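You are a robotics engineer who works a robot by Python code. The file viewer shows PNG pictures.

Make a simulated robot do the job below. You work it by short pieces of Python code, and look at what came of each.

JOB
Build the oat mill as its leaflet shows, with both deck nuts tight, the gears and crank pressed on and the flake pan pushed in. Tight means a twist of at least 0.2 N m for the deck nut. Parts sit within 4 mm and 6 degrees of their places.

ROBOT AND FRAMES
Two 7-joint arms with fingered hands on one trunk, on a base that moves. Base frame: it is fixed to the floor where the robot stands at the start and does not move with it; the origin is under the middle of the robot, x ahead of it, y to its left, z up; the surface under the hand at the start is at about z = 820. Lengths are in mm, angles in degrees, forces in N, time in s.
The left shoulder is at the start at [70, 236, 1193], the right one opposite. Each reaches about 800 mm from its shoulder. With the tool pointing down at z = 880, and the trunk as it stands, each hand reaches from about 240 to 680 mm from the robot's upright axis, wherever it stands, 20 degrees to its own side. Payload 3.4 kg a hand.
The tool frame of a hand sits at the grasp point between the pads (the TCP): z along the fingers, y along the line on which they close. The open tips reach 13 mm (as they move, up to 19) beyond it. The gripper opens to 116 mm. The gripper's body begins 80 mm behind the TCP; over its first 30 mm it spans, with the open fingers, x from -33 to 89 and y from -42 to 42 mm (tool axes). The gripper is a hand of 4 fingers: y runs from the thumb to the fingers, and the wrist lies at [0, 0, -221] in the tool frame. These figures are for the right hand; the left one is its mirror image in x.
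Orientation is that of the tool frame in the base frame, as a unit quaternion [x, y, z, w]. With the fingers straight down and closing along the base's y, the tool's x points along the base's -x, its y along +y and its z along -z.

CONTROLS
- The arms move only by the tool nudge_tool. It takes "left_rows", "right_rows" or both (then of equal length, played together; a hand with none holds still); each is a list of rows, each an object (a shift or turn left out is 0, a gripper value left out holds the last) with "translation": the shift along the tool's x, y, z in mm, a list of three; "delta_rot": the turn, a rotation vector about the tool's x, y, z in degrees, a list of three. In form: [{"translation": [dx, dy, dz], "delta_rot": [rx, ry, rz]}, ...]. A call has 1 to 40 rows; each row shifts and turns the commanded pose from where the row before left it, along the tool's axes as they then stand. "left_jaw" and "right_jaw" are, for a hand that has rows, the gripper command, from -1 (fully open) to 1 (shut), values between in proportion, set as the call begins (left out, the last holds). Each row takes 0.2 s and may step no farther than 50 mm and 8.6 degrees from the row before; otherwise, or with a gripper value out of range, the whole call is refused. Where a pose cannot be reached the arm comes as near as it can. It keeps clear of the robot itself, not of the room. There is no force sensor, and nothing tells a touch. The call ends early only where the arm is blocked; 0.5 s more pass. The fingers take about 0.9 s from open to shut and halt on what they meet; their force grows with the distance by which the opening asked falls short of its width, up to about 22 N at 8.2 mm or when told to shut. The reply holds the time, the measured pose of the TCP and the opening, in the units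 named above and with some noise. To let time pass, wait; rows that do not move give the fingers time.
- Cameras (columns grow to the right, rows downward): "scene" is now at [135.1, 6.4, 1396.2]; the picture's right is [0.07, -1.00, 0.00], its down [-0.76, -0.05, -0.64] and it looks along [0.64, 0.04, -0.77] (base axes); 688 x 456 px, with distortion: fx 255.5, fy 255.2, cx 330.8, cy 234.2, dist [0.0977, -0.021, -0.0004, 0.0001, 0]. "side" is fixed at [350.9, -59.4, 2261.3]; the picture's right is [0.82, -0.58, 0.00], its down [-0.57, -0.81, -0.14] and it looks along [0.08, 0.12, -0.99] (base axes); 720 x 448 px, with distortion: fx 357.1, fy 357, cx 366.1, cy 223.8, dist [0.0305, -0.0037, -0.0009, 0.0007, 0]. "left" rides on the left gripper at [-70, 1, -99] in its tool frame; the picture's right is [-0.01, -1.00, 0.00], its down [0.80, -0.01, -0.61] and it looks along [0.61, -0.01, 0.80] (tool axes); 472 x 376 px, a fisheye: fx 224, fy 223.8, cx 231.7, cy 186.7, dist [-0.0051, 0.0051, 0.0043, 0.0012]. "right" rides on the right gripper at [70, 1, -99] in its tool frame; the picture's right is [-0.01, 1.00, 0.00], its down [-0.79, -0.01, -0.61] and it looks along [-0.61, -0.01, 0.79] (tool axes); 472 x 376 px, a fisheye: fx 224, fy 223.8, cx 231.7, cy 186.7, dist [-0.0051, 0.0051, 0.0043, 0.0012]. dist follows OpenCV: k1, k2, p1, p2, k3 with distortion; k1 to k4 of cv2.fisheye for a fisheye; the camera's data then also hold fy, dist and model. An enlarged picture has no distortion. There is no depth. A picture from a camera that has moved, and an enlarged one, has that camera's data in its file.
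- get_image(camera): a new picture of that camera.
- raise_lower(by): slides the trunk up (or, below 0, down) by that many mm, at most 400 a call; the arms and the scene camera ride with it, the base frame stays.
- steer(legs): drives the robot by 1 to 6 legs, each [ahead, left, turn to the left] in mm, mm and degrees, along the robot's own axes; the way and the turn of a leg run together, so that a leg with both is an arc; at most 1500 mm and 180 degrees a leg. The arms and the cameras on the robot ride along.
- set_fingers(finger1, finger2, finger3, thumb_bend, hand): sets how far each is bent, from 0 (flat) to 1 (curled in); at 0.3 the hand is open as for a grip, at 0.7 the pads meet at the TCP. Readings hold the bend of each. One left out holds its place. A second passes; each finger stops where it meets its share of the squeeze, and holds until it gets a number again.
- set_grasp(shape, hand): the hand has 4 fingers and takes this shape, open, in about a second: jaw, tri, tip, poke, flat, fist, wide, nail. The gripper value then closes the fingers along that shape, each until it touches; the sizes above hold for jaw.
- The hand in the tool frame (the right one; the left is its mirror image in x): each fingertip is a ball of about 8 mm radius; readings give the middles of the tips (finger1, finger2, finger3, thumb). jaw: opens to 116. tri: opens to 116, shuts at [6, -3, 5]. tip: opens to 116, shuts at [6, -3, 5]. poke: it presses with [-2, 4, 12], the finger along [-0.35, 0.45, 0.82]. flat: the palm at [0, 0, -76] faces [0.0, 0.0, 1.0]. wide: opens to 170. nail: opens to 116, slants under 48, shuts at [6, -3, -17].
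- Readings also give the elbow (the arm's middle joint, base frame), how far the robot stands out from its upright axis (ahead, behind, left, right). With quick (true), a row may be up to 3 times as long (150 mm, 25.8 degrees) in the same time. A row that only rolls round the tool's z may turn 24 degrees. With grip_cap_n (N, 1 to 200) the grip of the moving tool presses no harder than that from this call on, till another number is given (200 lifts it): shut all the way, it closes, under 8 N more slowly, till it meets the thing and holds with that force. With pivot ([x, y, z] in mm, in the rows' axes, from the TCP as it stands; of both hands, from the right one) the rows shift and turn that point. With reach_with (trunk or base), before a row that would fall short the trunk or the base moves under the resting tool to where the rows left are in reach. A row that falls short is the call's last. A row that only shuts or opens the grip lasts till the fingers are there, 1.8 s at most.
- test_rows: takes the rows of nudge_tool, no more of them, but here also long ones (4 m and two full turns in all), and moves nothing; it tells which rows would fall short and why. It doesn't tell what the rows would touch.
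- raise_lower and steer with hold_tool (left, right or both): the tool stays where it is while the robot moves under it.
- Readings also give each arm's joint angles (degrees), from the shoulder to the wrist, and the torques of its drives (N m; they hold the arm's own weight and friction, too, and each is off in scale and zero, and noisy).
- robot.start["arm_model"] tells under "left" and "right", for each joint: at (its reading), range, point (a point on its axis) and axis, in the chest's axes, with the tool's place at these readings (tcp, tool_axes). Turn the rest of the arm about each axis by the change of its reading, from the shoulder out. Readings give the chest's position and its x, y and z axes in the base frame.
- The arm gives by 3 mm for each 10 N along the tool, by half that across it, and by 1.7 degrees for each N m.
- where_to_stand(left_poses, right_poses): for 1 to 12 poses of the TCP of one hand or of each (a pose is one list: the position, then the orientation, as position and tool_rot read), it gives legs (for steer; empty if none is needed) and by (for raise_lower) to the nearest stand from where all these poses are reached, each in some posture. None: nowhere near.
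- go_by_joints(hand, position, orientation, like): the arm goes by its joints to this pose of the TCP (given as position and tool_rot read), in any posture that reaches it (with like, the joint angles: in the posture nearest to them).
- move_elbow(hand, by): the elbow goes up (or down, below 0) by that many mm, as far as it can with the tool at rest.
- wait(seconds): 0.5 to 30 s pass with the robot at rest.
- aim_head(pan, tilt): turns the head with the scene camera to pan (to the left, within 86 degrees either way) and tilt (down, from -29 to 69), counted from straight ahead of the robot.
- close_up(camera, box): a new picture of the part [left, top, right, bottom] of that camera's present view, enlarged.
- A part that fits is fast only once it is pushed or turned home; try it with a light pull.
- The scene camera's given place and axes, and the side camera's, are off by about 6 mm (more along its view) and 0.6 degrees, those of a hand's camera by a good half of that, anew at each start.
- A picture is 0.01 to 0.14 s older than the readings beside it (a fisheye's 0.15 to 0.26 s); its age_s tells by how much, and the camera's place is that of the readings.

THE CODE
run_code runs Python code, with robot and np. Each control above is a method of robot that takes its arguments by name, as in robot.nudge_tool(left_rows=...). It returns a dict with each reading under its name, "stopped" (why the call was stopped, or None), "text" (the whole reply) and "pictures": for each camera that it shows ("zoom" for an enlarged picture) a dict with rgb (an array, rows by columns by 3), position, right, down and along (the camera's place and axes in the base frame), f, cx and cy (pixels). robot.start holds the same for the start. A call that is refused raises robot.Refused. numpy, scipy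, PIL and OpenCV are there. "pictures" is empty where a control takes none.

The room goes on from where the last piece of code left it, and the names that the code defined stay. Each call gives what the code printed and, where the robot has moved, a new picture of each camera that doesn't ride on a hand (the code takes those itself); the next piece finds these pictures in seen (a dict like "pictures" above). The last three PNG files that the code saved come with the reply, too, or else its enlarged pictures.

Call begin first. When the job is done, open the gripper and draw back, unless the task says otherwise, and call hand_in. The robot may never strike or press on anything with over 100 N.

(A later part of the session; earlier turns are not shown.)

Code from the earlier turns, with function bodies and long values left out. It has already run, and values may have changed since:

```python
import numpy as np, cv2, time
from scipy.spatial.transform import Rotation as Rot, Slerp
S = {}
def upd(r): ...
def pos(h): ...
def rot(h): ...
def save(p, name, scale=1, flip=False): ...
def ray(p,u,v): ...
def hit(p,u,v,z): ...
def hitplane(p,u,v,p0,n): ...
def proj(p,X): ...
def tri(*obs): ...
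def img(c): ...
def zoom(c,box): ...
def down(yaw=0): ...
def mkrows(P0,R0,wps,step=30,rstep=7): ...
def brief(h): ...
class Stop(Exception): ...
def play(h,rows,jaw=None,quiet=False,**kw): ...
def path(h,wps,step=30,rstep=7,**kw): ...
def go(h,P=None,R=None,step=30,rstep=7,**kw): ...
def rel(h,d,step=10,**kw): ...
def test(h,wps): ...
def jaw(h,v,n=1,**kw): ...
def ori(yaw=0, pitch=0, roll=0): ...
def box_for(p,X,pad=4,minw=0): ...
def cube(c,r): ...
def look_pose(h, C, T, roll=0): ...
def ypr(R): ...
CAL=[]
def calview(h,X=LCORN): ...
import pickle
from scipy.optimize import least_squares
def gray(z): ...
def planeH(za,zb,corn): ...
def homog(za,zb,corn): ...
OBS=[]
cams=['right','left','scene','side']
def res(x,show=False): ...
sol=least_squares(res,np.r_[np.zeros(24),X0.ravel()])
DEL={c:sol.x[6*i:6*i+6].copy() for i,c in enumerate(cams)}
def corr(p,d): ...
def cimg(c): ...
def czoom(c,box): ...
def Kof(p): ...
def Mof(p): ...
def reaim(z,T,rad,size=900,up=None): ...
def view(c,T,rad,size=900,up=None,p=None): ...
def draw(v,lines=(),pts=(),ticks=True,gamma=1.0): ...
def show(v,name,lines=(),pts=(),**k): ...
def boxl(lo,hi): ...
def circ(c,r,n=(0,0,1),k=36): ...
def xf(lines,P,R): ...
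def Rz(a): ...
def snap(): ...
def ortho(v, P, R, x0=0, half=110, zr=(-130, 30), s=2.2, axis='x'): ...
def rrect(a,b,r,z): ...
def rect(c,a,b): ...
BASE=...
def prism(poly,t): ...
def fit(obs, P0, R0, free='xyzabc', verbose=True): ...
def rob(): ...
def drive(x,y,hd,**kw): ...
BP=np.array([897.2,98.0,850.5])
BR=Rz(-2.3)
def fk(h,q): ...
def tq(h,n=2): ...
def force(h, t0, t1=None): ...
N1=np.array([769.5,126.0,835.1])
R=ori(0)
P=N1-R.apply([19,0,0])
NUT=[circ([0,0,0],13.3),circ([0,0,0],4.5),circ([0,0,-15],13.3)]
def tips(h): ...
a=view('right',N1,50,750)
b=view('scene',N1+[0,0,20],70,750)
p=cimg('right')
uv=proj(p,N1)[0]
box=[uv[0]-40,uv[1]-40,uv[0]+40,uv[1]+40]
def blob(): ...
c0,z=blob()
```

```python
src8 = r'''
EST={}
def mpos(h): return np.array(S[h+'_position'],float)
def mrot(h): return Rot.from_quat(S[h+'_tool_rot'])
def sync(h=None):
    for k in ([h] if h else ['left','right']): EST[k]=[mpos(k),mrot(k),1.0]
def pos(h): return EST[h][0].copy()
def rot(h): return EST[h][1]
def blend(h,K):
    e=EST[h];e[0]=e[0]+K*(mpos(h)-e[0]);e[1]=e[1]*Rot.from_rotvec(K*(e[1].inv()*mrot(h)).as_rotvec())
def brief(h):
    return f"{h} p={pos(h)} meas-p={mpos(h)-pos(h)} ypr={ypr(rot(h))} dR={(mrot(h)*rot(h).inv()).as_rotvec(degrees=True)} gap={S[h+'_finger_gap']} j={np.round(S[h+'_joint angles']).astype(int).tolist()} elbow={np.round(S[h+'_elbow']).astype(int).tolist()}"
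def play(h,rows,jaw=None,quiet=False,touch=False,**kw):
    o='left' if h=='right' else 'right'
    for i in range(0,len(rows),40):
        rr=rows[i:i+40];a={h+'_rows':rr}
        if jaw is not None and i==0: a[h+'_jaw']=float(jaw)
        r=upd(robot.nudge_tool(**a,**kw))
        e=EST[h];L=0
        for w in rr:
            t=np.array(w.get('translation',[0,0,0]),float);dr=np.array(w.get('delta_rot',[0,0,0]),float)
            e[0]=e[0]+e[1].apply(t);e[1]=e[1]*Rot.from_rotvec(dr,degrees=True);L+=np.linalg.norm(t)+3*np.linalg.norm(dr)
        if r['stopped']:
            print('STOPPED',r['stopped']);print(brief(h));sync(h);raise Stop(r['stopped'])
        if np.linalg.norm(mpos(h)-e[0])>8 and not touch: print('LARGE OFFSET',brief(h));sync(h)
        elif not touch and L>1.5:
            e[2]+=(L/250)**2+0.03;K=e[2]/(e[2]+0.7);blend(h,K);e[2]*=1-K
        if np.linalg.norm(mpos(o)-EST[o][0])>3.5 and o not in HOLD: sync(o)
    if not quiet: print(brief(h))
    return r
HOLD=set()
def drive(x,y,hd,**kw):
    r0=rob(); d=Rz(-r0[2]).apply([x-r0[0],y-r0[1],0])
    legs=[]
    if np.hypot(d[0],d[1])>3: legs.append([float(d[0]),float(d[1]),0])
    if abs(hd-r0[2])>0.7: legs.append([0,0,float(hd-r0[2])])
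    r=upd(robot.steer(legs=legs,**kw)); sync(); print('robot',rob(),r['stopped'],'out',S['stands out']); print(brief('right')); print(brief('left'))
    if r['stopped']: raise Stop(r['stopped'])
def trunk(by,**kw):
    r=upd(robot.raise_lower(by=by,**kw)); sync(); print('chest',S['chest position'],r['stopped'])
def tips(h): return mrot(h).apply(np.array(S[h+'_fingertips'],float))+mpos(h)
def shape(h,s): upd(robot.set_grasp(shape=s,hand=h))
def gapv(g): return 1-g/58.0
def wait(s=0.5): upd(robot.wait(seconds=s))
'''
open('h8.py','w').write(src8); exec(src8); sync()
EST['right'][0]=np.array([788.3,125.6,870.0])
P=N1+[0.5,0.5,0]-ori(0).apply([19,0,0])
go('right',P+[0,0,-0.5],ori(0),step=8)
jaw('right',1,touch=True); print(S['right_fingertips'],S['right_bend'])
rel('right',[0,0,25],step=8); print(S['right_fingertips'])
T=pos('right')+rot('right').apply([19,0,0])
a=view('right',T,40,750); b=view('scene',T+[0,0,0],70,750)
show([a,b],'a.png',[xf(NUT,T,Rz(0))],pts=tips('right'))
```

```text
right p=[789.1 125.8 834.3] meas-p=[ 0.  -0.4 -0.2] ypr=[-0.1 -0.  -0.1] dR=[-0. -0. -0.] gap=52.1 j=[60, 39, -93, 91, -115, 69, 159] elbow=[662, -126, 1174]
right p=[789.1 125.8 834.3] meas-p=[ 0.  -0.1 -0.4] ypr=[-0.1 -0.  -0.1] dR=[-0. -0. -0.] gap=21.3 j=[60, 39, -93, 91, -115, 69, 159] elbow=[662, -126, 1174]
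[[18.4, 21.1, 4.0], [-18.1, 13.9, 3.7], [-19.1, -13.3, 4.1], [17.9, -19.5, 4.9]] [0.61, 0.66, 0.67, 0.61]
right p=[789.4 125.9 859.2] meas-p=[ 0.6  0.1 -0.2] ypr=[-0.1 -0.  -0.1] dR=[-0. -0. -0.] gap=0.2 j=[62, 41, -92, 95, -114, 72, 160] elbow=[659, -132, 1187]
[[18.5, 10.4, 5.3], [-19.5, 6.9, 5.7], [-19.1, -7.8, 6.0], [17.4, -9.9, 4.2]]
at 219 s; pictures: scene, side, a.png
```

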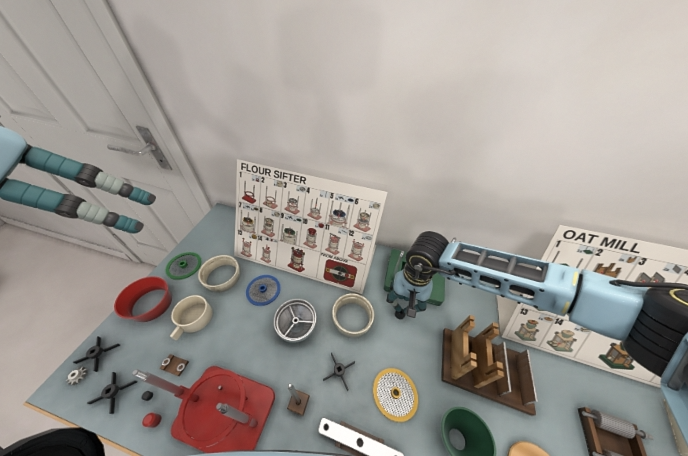

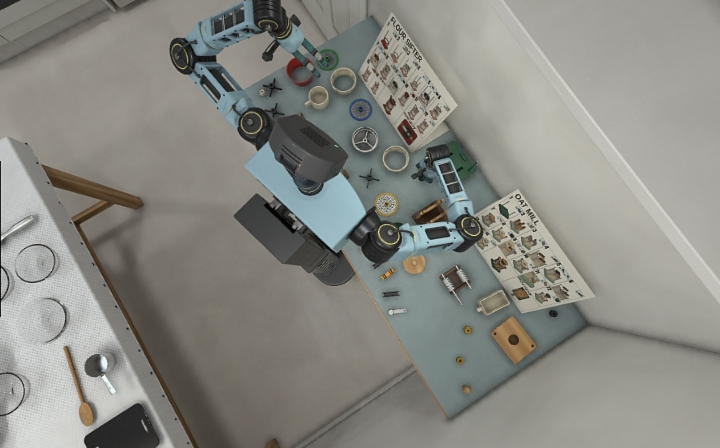

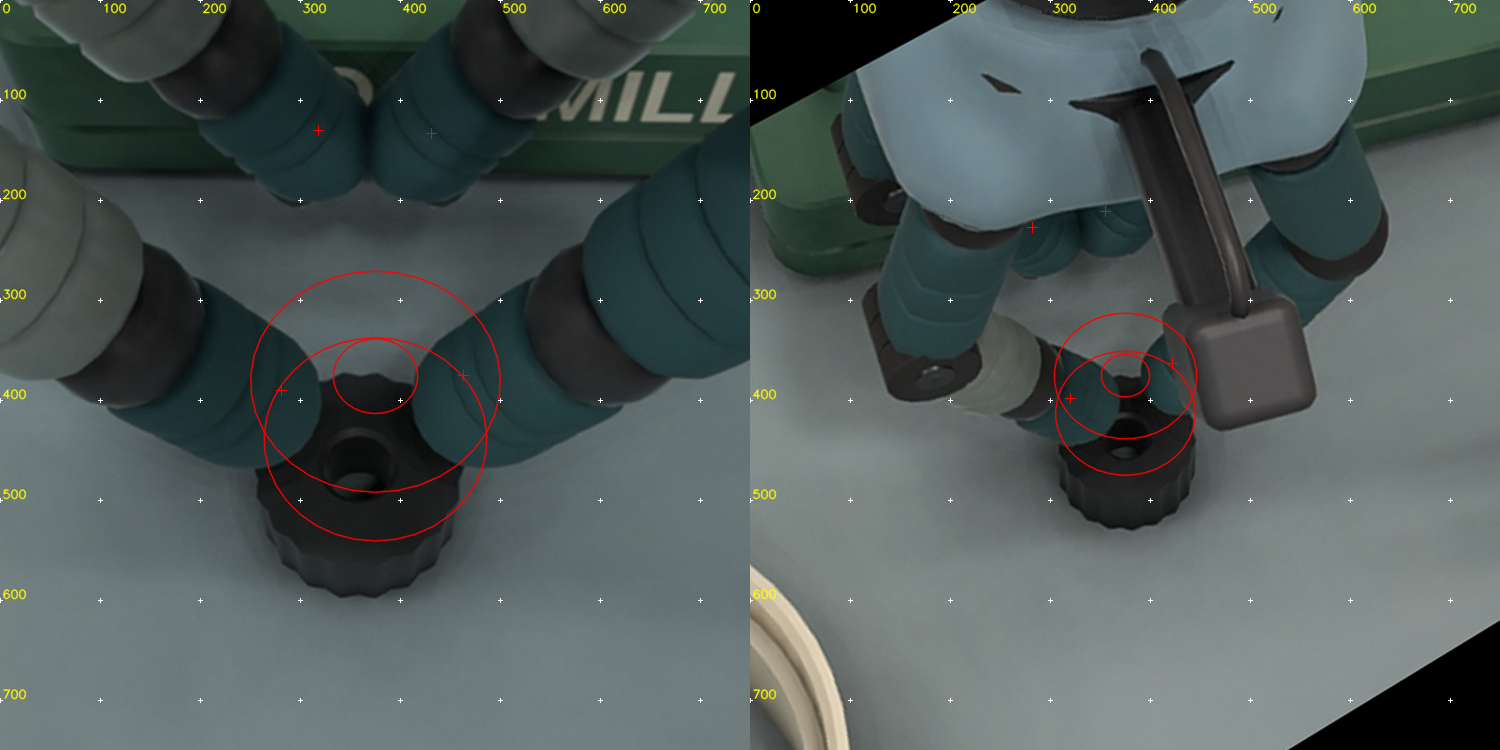

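```python
jaw('right',gapv(46))
a0=view('right',N1,40,500); b0=view('scene',N1,40,500)
go('right',P+[0,0,-0.5],ori(0),step=8)
a1=view('right',N1,40,500)
t0=tq('right')
jaw('right',1,touch=True); print(S['clock'],S['right_fingertips'],S['right_bend'])
for i in range(3):
    wait(0.5); print(S['clock'],S['right_finger_gap'],S['right_fingertips'],S['right_bend'],force('right',t0))
a2=view('right',N1,40,500); b2=view('scene',N1,40,500)
show([a0,a1,a2],'a.png',[xf(NUT,N1,Rz(0))]); show([b0,b2],'b.png',[xf(NUT,N1,Rz(0))])
```

```text
right p=[789.4 125.9 859.2] meas-p=[ 0.5  0.1 -0.2] ypr=[-0.1 -0.  -0.1] dR=[-0. -0. -0.] gap=45.6 j=[62, 41, -92, 95, -114, 72, 160] elbow=[659, -132, 1187]
right p=[788.7 126.7 834.5] meas-p=[-0.6  0.6 -0.1] ypr=[-0. -0. -0.] dR=[-0.1 -0.  -0.1] gap=45.7 j=[59, 39, -92, 91, -115, 69, 159] elbow=[661, -118, 1176]
right p=[788.7 126.7 834.5] meas-p=[-0.7  0.6 -0. ] ypr=[-0. -0. -0.] dR=[-0.1 -0.  -0.1] gap=16.8 j=[59, 39, -92, 91, -115, 69, 159] elbow=[661, -118, 1176]
223.6 [[19.1, 20.6, 5.0], [-18.9, 9.8, 5.7], [-19.2, -10.6, 4.4], [17.6, -21.4, 4.9]] [0.62, 0.69, 0.69, 0.62]
224.1 15.3 [[19.7, 17.9, 4.3], [-19.6, 4.9, 4.4], [-18.7, -5.5, 4.2], [19.4, -18.6, 4.4]] [0.64, 0.71, 0.72, 0.61] (array([ 0. ,  0.3, -0.5]), 0.05)
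224.6 15.3 [[19.4, 16.4, 3.2], [-19.1, 4.9, 2.7], [-18.7, -5.5, 4.2], [19.1, -18.8, 3.5]] [0.64, 0.72, 0.72, 0.62] (array([-0.2,  0.3, -0.1]), 0.02)
225.1 15.3 [[19.4, 16.4, 3.2], [-19.1, 4.9, 2.7], [-18.7, -5.5, 4.2], [19.1, -18.8, 3.5]] [0.64, 0.72, 0.72, 0.62] (array([ 0. ,  0.4, -1.3]), 0.01)
at 225 s; pictures: scene, side, a.png, b.png
```

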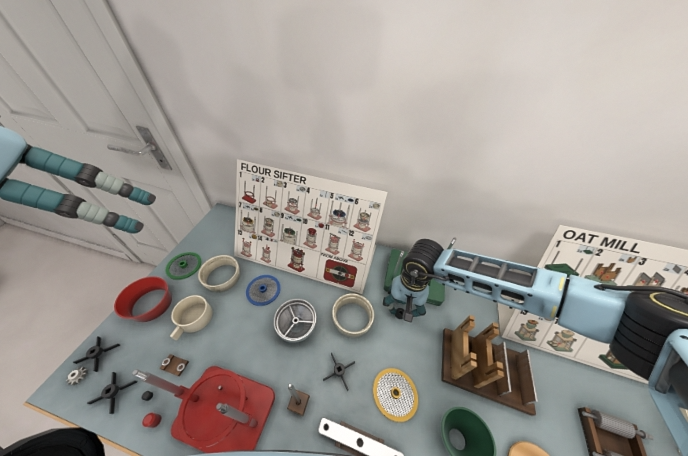

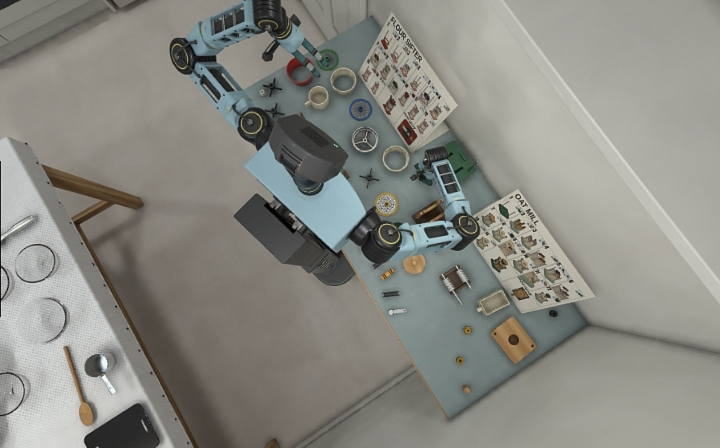

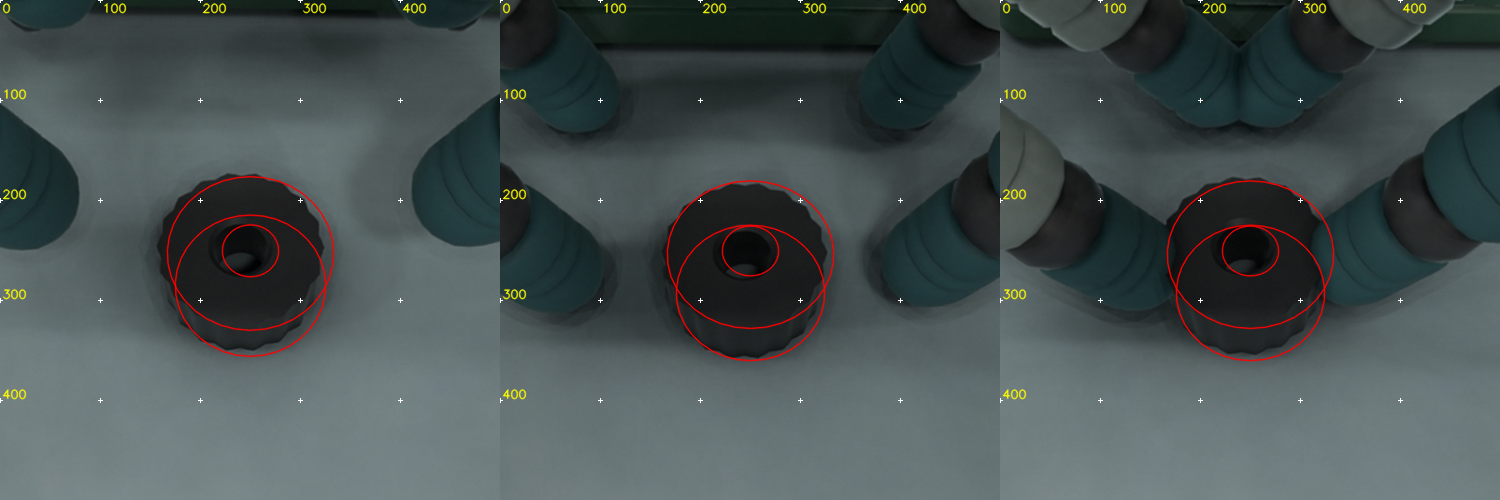

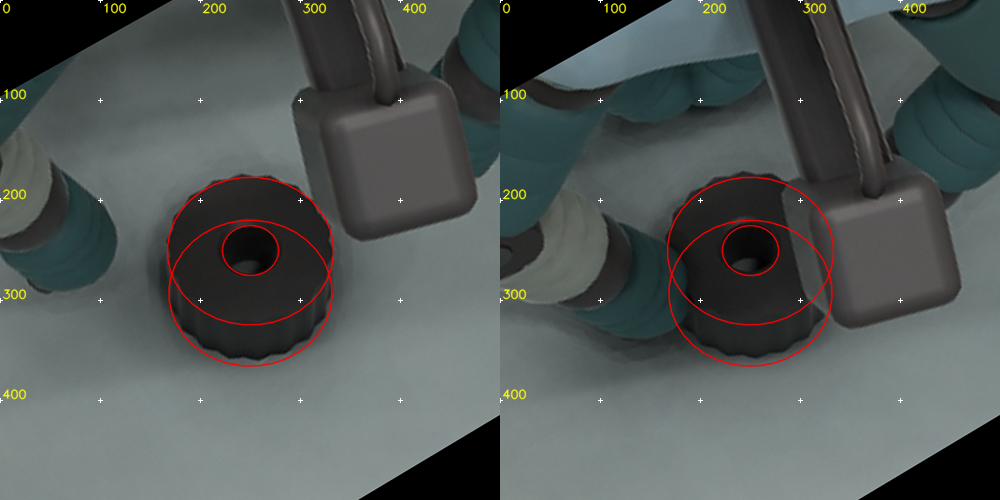

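```python
rel('right',[0,0,25],step=6); print(S['right_fingertips'])
T=pos('right')+rot('right').apply([19,0,0])
a=view('right',T,40,750); b=view('scene',T+[0,0,0],70,750)
show([a,b],'a.png',[xf(NUT,T,Rz(0))],pts=tips('right'))
test('right',[([780,120,1060],ori(0)),([560,-200,1060],ori(0)),([520,-235,836],ori(0))])
```

```text
right p=[788.4 127.1 859.9] meas-p=[-1.   0.9  1. ] ypr=[-0.1 -0.  -0.1] dR=[-0.1  0.  -0.1] gap=15.3 j=[61, 41, -91, 94, -114, 72, 160] elbow=[661, -132, 1190]
[[19.4, 16.4, 3.2], [-19.1, 4.9, 2.7], [-18.7, -5.5, 4.2], [19.1, -18.8, 3.5]]
20 rows: right hand would fall short: row 10, 11, 12, 13, 14 (row 10: joint 4 at its end (1 is at the shoulder); short by 21.0 mm and 0.0 degrees; another posture of the arm reaches the last pose; with reach_with the robot looks for a place from which the rows are in reach)
right fingertips at the last pose, as now bent (base frame): [[500.0, -218.0, 833.0], [538.0, -230.0, 834.0], [538.0, -240.0, 833.0], [500.0, -253.0, 833.0]]
at 227 s; pictures: scene, side, a.png
```

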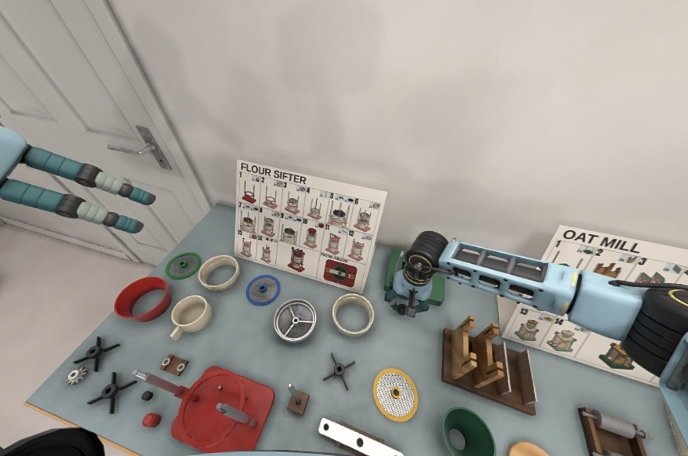

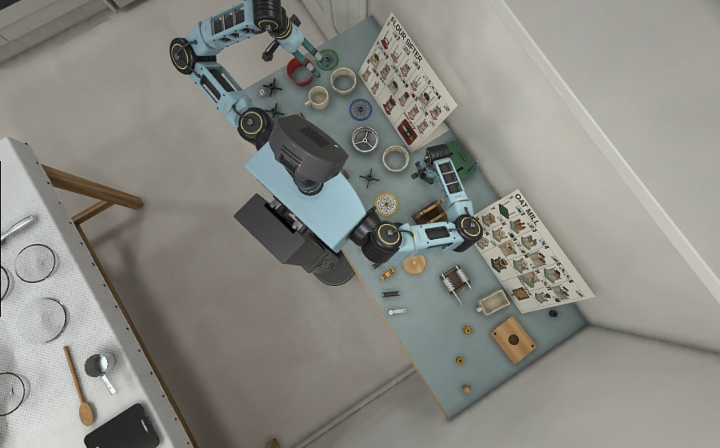

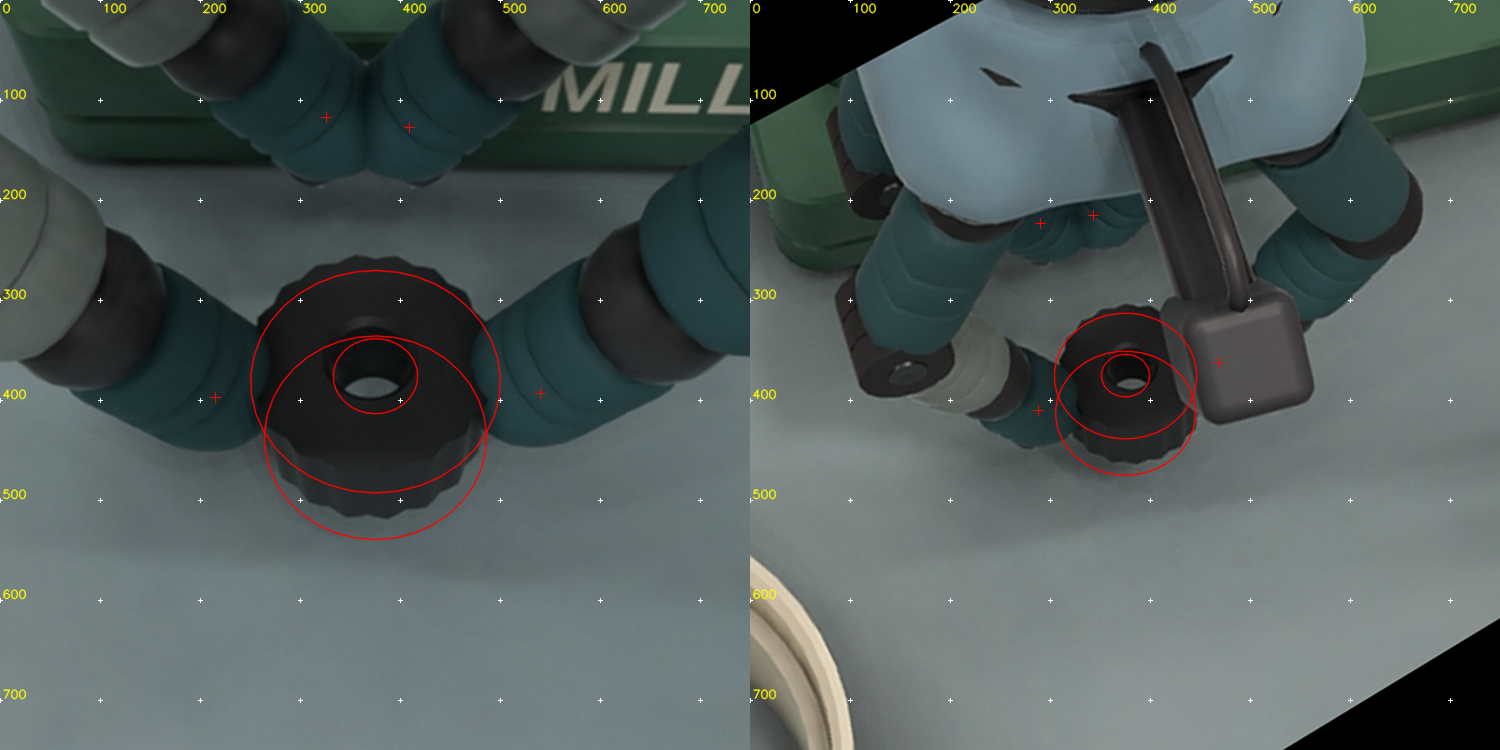

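```python
w=[([770,115,1020],ori(0)),([700,-150,1020],ori(-10)),([560,-300,960],ori(-20)),([535,-305,860],ori(-20))]
r=test('right',w)
if 'every row' in r['text']:
    path('right',w,step=25); print(S['right_fingertips'])
    go('right',[535,-305,835.5],ori(-20),step=5)
    N1=pos('right')+rot('right').apply([19,0,0]); N1[2]=835
    jaw('right',gapv(44),touch=True); wait(0.5)
    rel('right',[0,0,40],step=10)
    a=view('right',N1,40,750); b=view('side',N1,70,750)
    show([a,b],'a.png',[xf(NUT,N1,Rz(0))])
```

```text
19 rows: every row is in reach
right fingertips at the last pose, as now bent (base frame): [[522.0, -282.0, 857.0], [553.0, -306.0, 858.0], [550.0, -316.0, 857.0], [509.0, -315.0, 857.0]]
right p=[ 534.1 -304.7  860.7] meas-p=[-0.1  0.   0. ] ypr=[-20.   -0.   -0.1] dR=[-0.  0. -0.] gap=15.4 j=[73, 126, -127, 112, -102, 39, 111] elbow=[348, -276, 1322]
[[19.4, 16.4, 3.2], [-19.1, 4.9, 2.7], [-18.7, -5.5, 4.2], [19.1, -18.8, 3.5]]
right p=[ 535.2 -304.8  835.9] meas-p=[0.3 0.3 0.5] ypr=[-20.   -0.   -0.1] dR=[-0.1  0.  -0. ] gap=15.4 j=[76, 122, -133, 108, -103, 36, 113] elbow=[364, -284, 1306]
right p=[ 535.2 -304.8  835.9] meas-p=[0.2 0.3 0.6] ypr=[-20.   -0.   -0.1] dR=[-0.1  0.  -0.1] gap=43.5 j=[76, 122, -133, 108, -103, 36, 113] elbow=[364, -284, 1307]
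right p=[ 535.2 -305.1  875.9] meas-p=[-0.2 -0.6 -0. ] ypr=[-20.   -0.   -0.1] dR=[-0.  0. -0.] gap=43.5 j=[71, 128, -123, 115, -101, 41, 109] elbow=[337, -273, 1325]
at 239 s; pictures: scene, side, a.png
```

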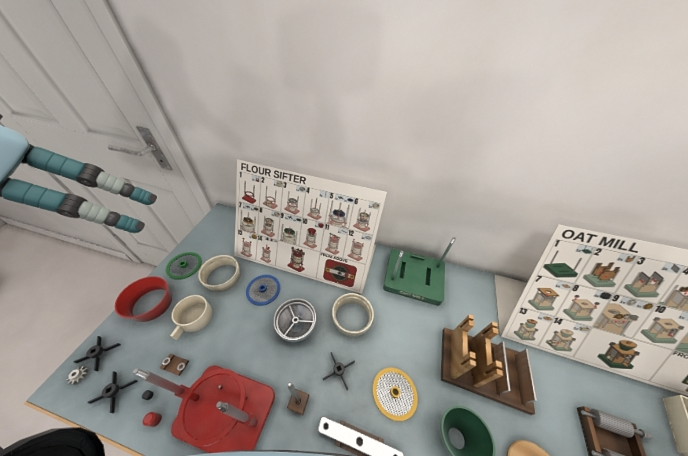

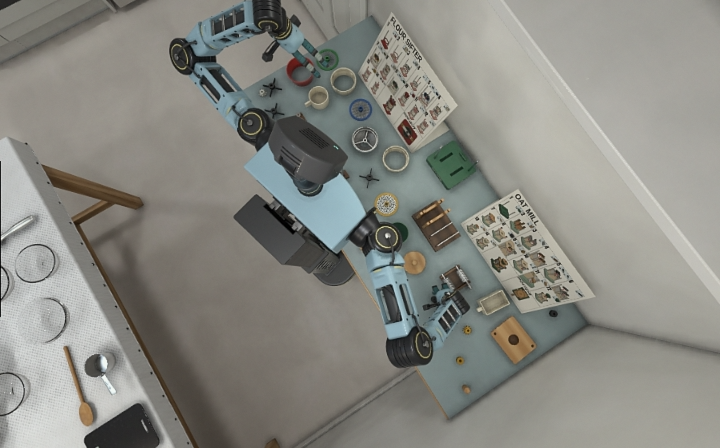

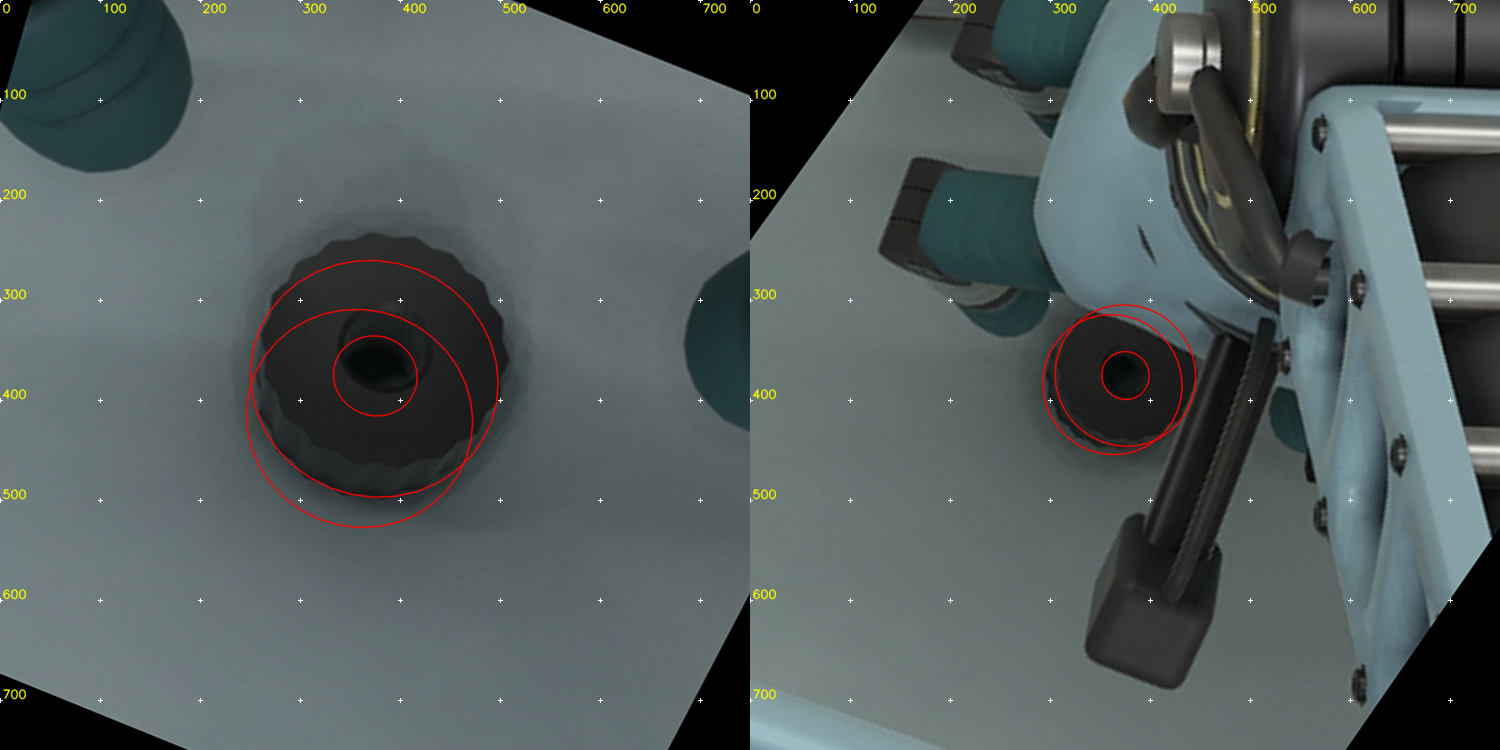

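```python
NEAR=[]
def nearview(h,T,name):
    wait(0.5); p=img(h); pc=corr(p,DEL[h]); uv=proj(pc,T)[0]
    z=zoom(h,[uv[0]-40,uv[1]-40,uv[0]+40,uv[1]+40])
    NEAR.append(dict(cam=h,z=z,P=mpos(h),R=mrot(h),Pe=pos(h),Re=rot(h),name=name))
jaw('right',-0.5,quiet=True)
for yaw,dz,ox in [(-60,45,10),(-20,100,-20),(30,45,10),(75,100,-30),(120,45,10),(165,100,-30),(210,45,10),(245,45,0),(210,100,-20),(165,45,10),(120,100,-30),(75,45,0),(30,100,-20),(-20,45,10)]:
    R=ori(yaw); w=[(N1+[0,0,dz]-R.apply([ox,0,0]),R)]
    path('right',w,quiet=True,rstep=8); nearview('right',N1-[0,0,7],'n1')
print(brief('right'))
m=np.vstack([np.hstack([c['z']['rgb'][::3,::3] for c in NEAR[i:i+7]]) for i in (0,7)]); save(m,'a.png')
```

```text
right p=[ 527.  -301.4  880.2] meas-p=[-0.5  0.7 -0.2] ypr=[-20.1   0.1   0.1] dR=[ 0.   0.  -0.1] gap=87.2 j=[50, 124, -114, 117, -94, 30, 112] elbow=[380, -276, 1364]
at 271 s; pictures: scene, side, a.png
```

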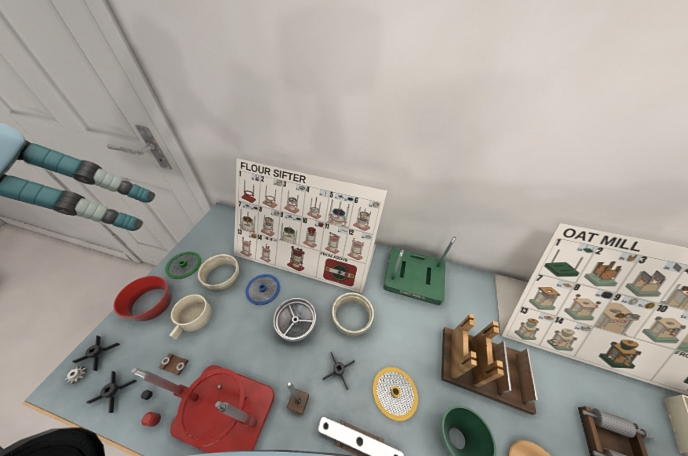

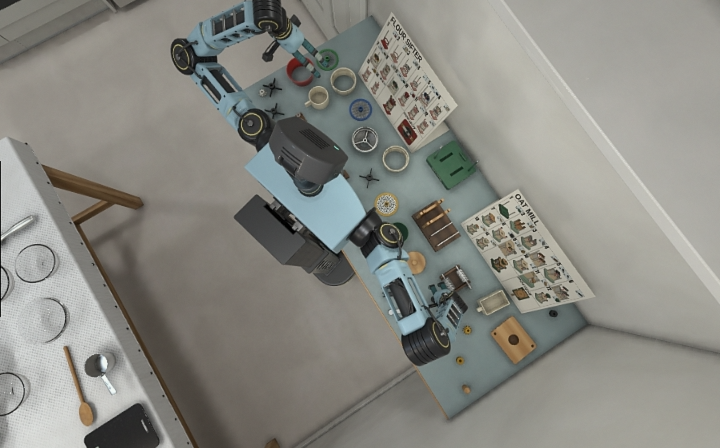

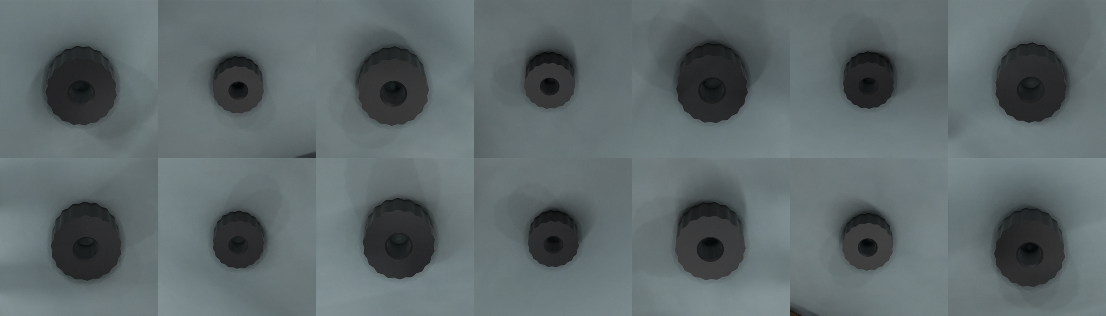

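```python
def Rcam(p):
    u,_,vt=np.linalg.svd(Mof(p)); return Rot.from_matrix(u@vt)
NOM={}
for h in('right','left'):
    V=[c for c in CAL+NEAR if c['cam']==h]
    t=np.array([c['R'].inv().apply(c['z']['position']-c['P']) for c in V]); Rs=Rot.concatenate([c['R'].inv()*Rcam(c['z']) for c in V]); Rm=Rs.mean()
    print(h,t.mean(0),t.std(0),np.round((Rm.inv()*Rs).as_rotvec(degrees=True).std(0),2).tolist()); NOM[h]=(t.mean(0),Rm)
print('est-meas',np.std([c['P']-c['Pe'] for c in NEAR],0))
def fuse(p,h,P,R,w=0.5):
    q=dict(p); q['position']=(1-w)*np.array(p['position'])+w*(P+R.apply(NOM[h][0]))
    Rc=Rcam(p); Rc=Rc*Rot.from_rotvec(w*(Rc.inv()*R*NOM[h][1]).as_rotvec()); q['right'],q['down'],q['along']=Rc.as_matrix().T
    return q
def nutcent(z):
    a=np.asarray(z['rgb']).astype(float); a=cv2.GaussianBlur(a,(0,0),1.2)
    ratio=(a[...,1]+a[...,2])/2/(a[...,0]+1); g=a.mean(2)
    m=((ratio<1.055)|(g<0.33*np.median(g))).astype(np.uint8); m=cv2.morphologyEx(m,cv2.MORPH_OPEN,np.ones((5,5),np.uint8))
    cs,_=cv2.findContours(m,cv2.RETR_EXTERNAL,cv2.CHAIN_APPROX_NONE); c=max(cs,key=cv2.contourArea); hull=cv2.convexHull(c); M=cv2.moments(hull)
    return np.array([M['m10'],M['m01']])/M['m00'],M['m00'],hull
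for c in NEAR: c['c'],c['area'],c['hull']=nutcent(c['z'])
m=np.vstack([np.hstack([cv2.polylines(np.ascontiguousarray(c['z']['rgb']).copy(),[c['hull']],True,(255,0,0),2)[::2,::2] for c in NEAR[i:i+7]]) for i in (0,7)]); save(m,'a.png')
def nutmodel(z,X,r=13.0,hh=14):
    uv=proj(z,np.vstack([circ(X,r),circ(X-[0,0,hh],r)])).astype(np.float32); M=cv2.moments(cv2.convexHull(uv)); return np.array([M['m10'],M['m01']])/M['m00']
for c in CAL+NEAR: c['zf']=fuse(c['z'],c['cam'],c['P'],c['R']) if c['cam'] in NOM else c['z']
nV=len(OBS)
def res2(x,show=False):
    X=x[24:24+54].reshape(-1,3);Nn=x[78:81];pv=x[81:].reshape(-1,6);out=[]
    for j,(i,idx,uv) in enumerate(OBS):
        c=CAL[i];k=cams.index(c['cam']);z=corr(c['zf'],x[6*k:6*k+6]+pv[j])
        out.append(((proj(z,X[idx])-uv)/0.3).ravel())
        out.append(pv[j]/(np.array([.55,.55,.55,.07,.07,.07]) if k<2 else np.array([.3,.3,.3,.02,.02,.02])))
    for c in NEAR:
        z=corr(c['zf'],x[:6]);e=(proj(z,Nn-[0,0,7])[0]+c['off']-c['c'])/z['f']*np.linalg.norm(Nn-z['position']);out.append(e/0.55)
        if show: print(e,end=' ')
    out.append(x[:24]/np.array([3,3,3,.35,.35,.35]*2+[6,6,9,.6,.6,.6]*2))
    return np.concatenate(out)
for c in NEAR:
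    z=corr(c['zf'],DEL['right']); c['off']=nutmodel(z,N1)-proj(z,N1-[0,0,7])[0]
x0=np.r_[sol.x,N1,np.zeros(6*nV)]
sol2=least_squares(res2,x0,max_nfev=8); res2(sol2.x,True)
sd_=np.sqrt(np.diag(np.linalg.inv(sol2.jac.T@sol2.jac)))
print();print(np.round(sol2.x[:24].reshape(4,6),2).tolist(),np.round(sd_[:24].reshape(4,6),2).tolist(),sol2.x[78:81],N1,sep='\n'); print(np.round(sol2.x[81:].reshape(-1,6).std(0),2).tolist())
```

```text
right [ 70.1   0.4 -99.7] [0.8 0.9 0.5] [0.1, 0.06, 0.07]
left [-70.5   1.5 -99.4] [0.8 0.9 1.2] [0.1, 0.07, 0.09]
est-meas [0.3 0.5 0.3]
[ 0.1 -0.8] [-0.7  1. ] [-0.1 -0.6] [-0.   0.7] [ 0.  -0.4] [0.1 0.5] [ 0.5 -1.3] [-0.2  0.3] [0.5 0.8] [-0.2 -0.4] [0.2 0.2] [-0.6  0.7] [0.2 0.6] [-0.4 -1.7] 
[[-1.4, -1.87, 2.71, -0.28, 0.02, 0.27], [0.45, -2.25, -1.23, -0.04, -0.05, 0.24], [2.83, 5.2, -7.79, 0.22, -0.08, -0.23], [-0.25, 1.49, 0.62, -0.19, 0.28, -0.13]]
[[0.26, 0.53, 0.59, 0.06, 0.06, 0.06], [0.63, 0.57, 0.57, 0.06, 0.07, 0.06], [0.99, 1.59, 0.92, 0.1, 0.06, 0.05], [2.13, 1.95, 1.35, 0.08, 0.09, 0.05]]
[ 519.  -298.8  834.9]
[ 517.4 -298.2  835. ]
[0.18, 0.17, 0.22, 0.02, 0.02, 0.02]
at 271 s; pictures: a.png
```

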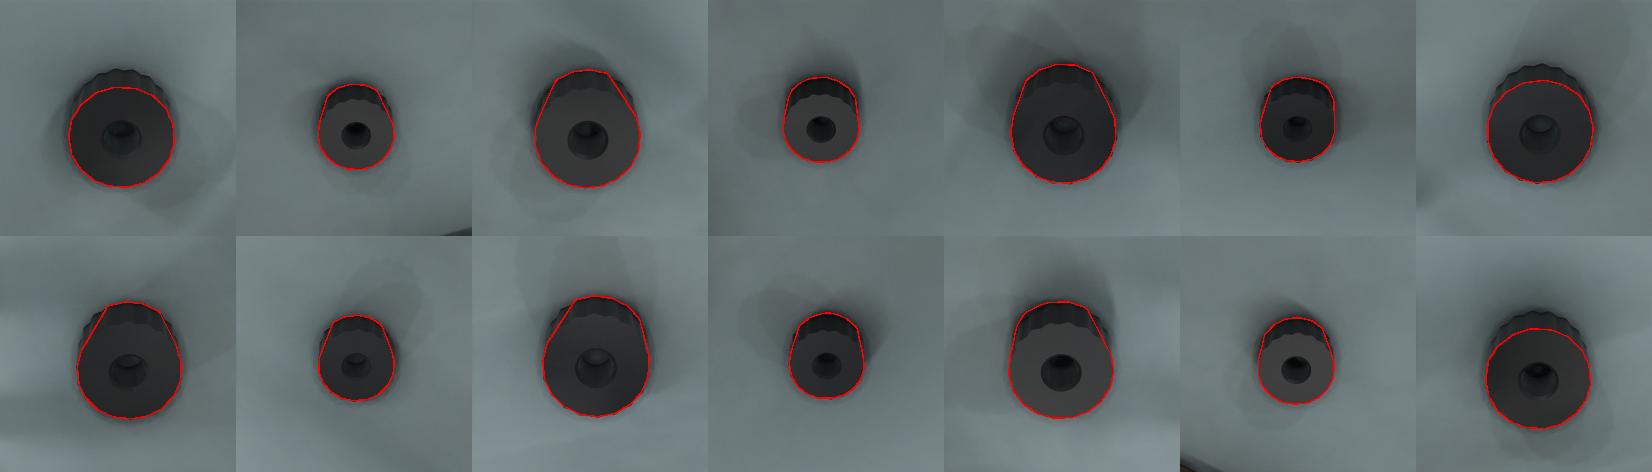

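```python
def circfit(X):
    X=np.array(X)[:,:2];A=np.c_[2*X,np.ones(len(X))];s=np.linalg.lstsq(A,(X**2).sum(1),rcond=None)[0];return s[:2],np.sqrt(s[2]+s[:2]@s[:2])
for c in NEAR:
    z=corr(c['zf'],DEL['right']); H=c['hull'][:,0].astype(float); w=H[:,0].max()-H[:,0].min(); H=H[H[:,1]>H[:,1].max()-0.55*w]
    cc,r=circfit([hit(z,u,v,835) for u,v in H]); c['c']=proj(z,[*cc,835])[0]; c['off']=proj(z,N1)[0]-proj(z,N1-[0,0,7])[0]; print(cc,round(r,1),end=' ')
sol2=least_squares(res2,sol2.x,max_nfev=8); print(); res2(sol2.x,True)
print();print(np.round(sol2.x[:24].reshape(4,6),2).tolist(),sol2.x[78:81],sep='\n')
DEL={c:sol2.x[6*i:6*i+6].copy() for i,c in enumerate(cams)}
N1=sol2.x[78:81].copy()
src9=r'''
def Rcam(p):
    u,_,vt=np.linalg.svd(Mof(p)); return Rot.from_matrix(u@vt)
def fuse(p,h,P,R,w=0.5):
    q=dict(p); q['position']=(1-w)*np.array(p['position'])+w*(P+R.apply(NOM[h][0]))
    Rc=Rcam(p); Rc=Rc*Rot.from_rotvec(w*(Rc.inv()*R*NOM[h][1]).as_rotvec()); q['right'],q['down'],q['along']=Rc.as_matrix().T
    return q
def fixp(p,c):
    if c in NOM:
        near=np.linalg.norm(pos(c)-mpos(c))<2
        p=fuse(p,c,(pos(c)+mpos(c))/2 if near else mpos(c),mrot(c),0.6)
    return corr(p,DEL[c])
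def cimg(c): return fixp(img(c),c)
def czoom(c,box): return fixp(zoom(c,box),c)
def circfit(X):
    X=np.array(X)[:,:2];A=np.c_[2*X,np.ones(len(X))];s=np.linalg.lstsq(A,(X**2).sum(1),rcond=None)[0];return s[:2],np.sqrt(s[2]+s[:2]@s[:2])
def rigid(v,h,P=None,R=None):
    # the same picture, with the camera's pose taken in the tool frame (or from a given tool pose)
    z=corr(dict(position=NOM[h][0],right=NOM[h][1].as_matrix()[:,0],down=NOM[h][1].as_matrix()[:,1],along=NOM[h][1].as_matrix()[:,2]),DEL[h])
    Rv=Rcam(z)*v['Rc'].inv()*Rcam(v); t=z['position']
    if P is not None: Rv=R*Rv; t=P+R.apply(t)
    q=dict(v);q['position']=t;q['right'],q['down'],q['along']=Rv.as_matrix().T
    return q
_view0=view
def view(c,T,rad,size=750,up=None,p=None):
    p=p or cimg(c); v=_view0(c,T,rad,size,up,p); v['Rc']=Rcam(p); return v
'''
open('h9.py','w').write(src9); exec(src9); pickle.dump((DEL,NOM),open('del.pkl','wb'))
print(tri((a,385,350),(b,376,369)))
```

```text
[ 518.9 -298.2] 13.3 [ 518.8 -297.4] 13.2 [ 519.6 -297.9] 13.3 [ 518.7 -298.9] 13.3 [ 518.1 -298. ] 13.1 [ 519.  -298.7] 13.0 [ 518.7 -298.6] 13.2 [ 519.3 -299. ] 13.1 [ 519.3 -298.4] 13.1 [ 518.  -298.8] 13.1 [ 518.8 -298.5] 13.0 [ 517.9 -298.7] 13.3 [ 518.8 -298.7] 13.3 [ 519.5 -298.3] 13.3 
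[0.2 0.3] [-0.6  0.4] [ 0.2 -0.8] [0.3 0.5] [-0.1 -0.5] [0.1 0.1] [ 0.1 -0. ] [-0.4 -0.2] [0.1 0.4] [-0.3 -0.6] [ 0.2 -0. ] [-0.6  0.6] [0.6 0.2] [-0.  -0.5] 
[[-1.38, -1.47, 2.87, -0.23, 0.02, 0.27], [0.41, -2.21, -1.13, -0.03, -0.04, 0.24], [2.97, 4.98, -7.66, 0.21, -0.08, -0.23], [0.17, 1.38, 0.71, -0.19, 0.27, -0.13]]
[ 518.9 -298.4  834.2]
(array([ 517.9, -298. ,  841.3]), [0.6, 0.6])
at 271 s; pictures: none, as the robot has not moved
```

```python
jaw('right',gapv(56),quiet=True)
path('right',[([560,-300,980],ori(-20)),([700,-150,1040],ori(-10)),([800,90,1060],ori(-2)),([870,98,1040],ori(-2))])
BP=np.array([895.3,99,850.0]); BR=Rz(-1.6)
a=view('right',BP+[0,0,0],100); b=view('scene',BP+[0,0,0],100)
show([a,b],'a.png',[xf(BASE,BP,BR)])
```

```text
right p=[ 869.3   99.6 1040.6] meas-p=[-0.1  0.1  0. ] ypr=[-1.8 -0.4 -0.1] dR=[-0. -0.  0.] gap=56.1 j=[65, 41, -62, 91, -109, 101, 147] elbow=[672, -132, 1212]
at 279 s; pictures: scene, side, a.png
```

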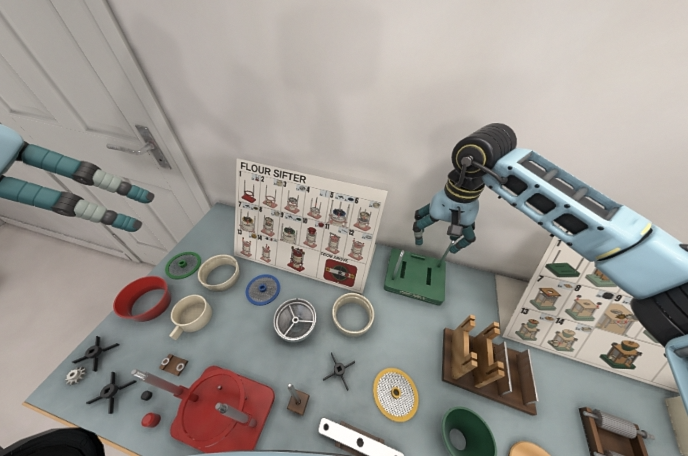

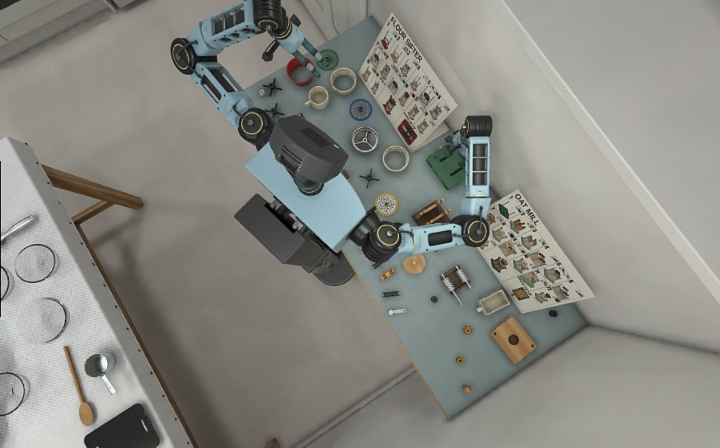

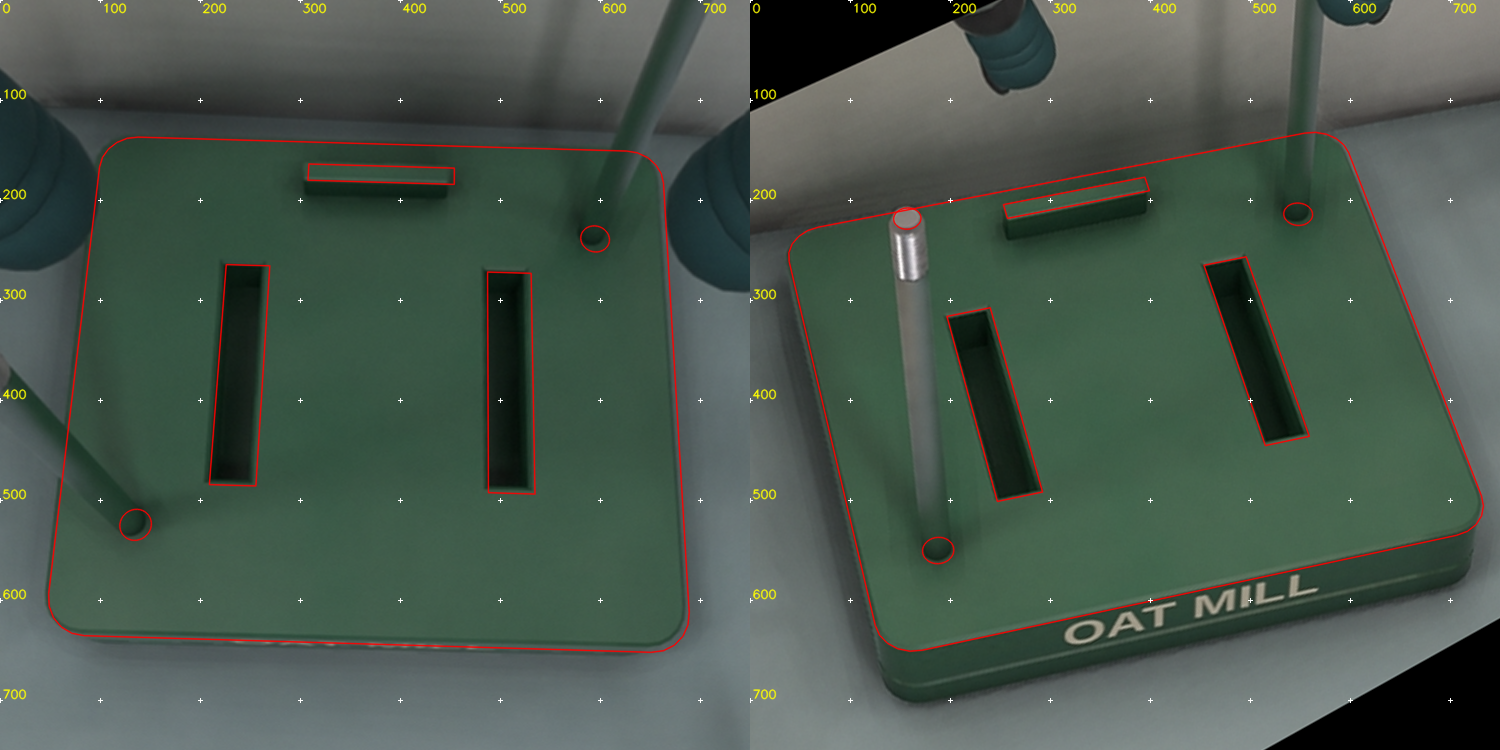

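```python
BP=np.array([895.5,99.3,850.0])
path('right',[([895.5,99.3,1010],ori(-1.6)),([895,99.3,900],ori(-1.6))],step=20)
go('right',[893,99.3,866],ori(-1.6),step=8)
t0=tq('right'); print(tips('right'))
for i in range(6):
    rel('right',[0,0,-2],touch=True,quiet=True); F,tw=force('right',t0,tq('right')); print(pos('right'),mpos('right')-pos('right'),F,S['right_finger_gap'],S['right_fingertips'])
    if F[2]<-9: break
a=view('right',BP+[0,0,0],80); b=view('scene',BP+[0,0,30],100)
show([a,b],'a.png',[xf(BASE,BP,BR)])
```

```text
right p=[894.3  98.8 900.2] meas-p=[-0.5 -0.4  0.2] ypr=[-1.7  0.1 -0.1] dR=[-0.1  0.  -0.1] gap=56.1 j=[57, 34, -68, 72, -117, 84, 138] elbow=[667, -104, 1167]
right p=[893.3  99.3 866.2] meas-p=[0.5 0.  0.3] ypr=[-1.5  0.2  0. ] dR=[0.1 0.3 0.1] gap=56.1 j=[54, 31, -69, 67, -118, 80, 136] elbow=[663, -95, 1155]
[[873.5 136.2 858.1]
 [911.7 134.5 859.8]
 [910.3  62.9 858.7]
 [871.4  64.4 858.5]]
[893.3  99.3 864.2] [-1.4  0.7 -1.3] [-0.1 -0.  -0.3] 56.1 [[19.1, 36.2, 5.9], [-19.1, 35.5, 3.9], [-19.4, -36.2, 4.9], [19.5, -35.6, 5.4]]
[893.3  99.3 862.2] [-0.5 -0.4 -1.2] [-0.4 -0.5 -0.3] 56.1 [[19.1, 36.2, 5.9], [-19.1, 35.5, 3.9], [-19.4, -36.2, 4.9], [18.1, -35.8, 4.2]]
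[893.3  99.3 860.2] [-1.1  1.   0.3] [ 0.5 -0.5 -3.8] 55.6 [[19.1, 36.2, 5.9], [-19.2, 36.0, 5.1], [-19.2, -35.2, 5.4], [18.8, -35.5, 4.2]]
[893.3  99.3 858.2] [-1.   1.5  2. ] [-0.3 -0.6 -6.1] 55.2 [[19.1, 36.2, 5.9], [-18.9, 34.6, 5.2], [-19.3, -35.5, 4.2], [19.0, -35.7, 5.2]]
[893.3  99.3 856.2] [-0.9  1.6  4.1] [  1.1   0.3 -10.4] 55.5 [[18.6, 35.4, 4.9], [-19.2, 35.2, 5.2], [-19.0, -36.8, 5.3], [19.0, -35.7, 5.2]]
at 292 s; pictures: scene, side, a.png
```

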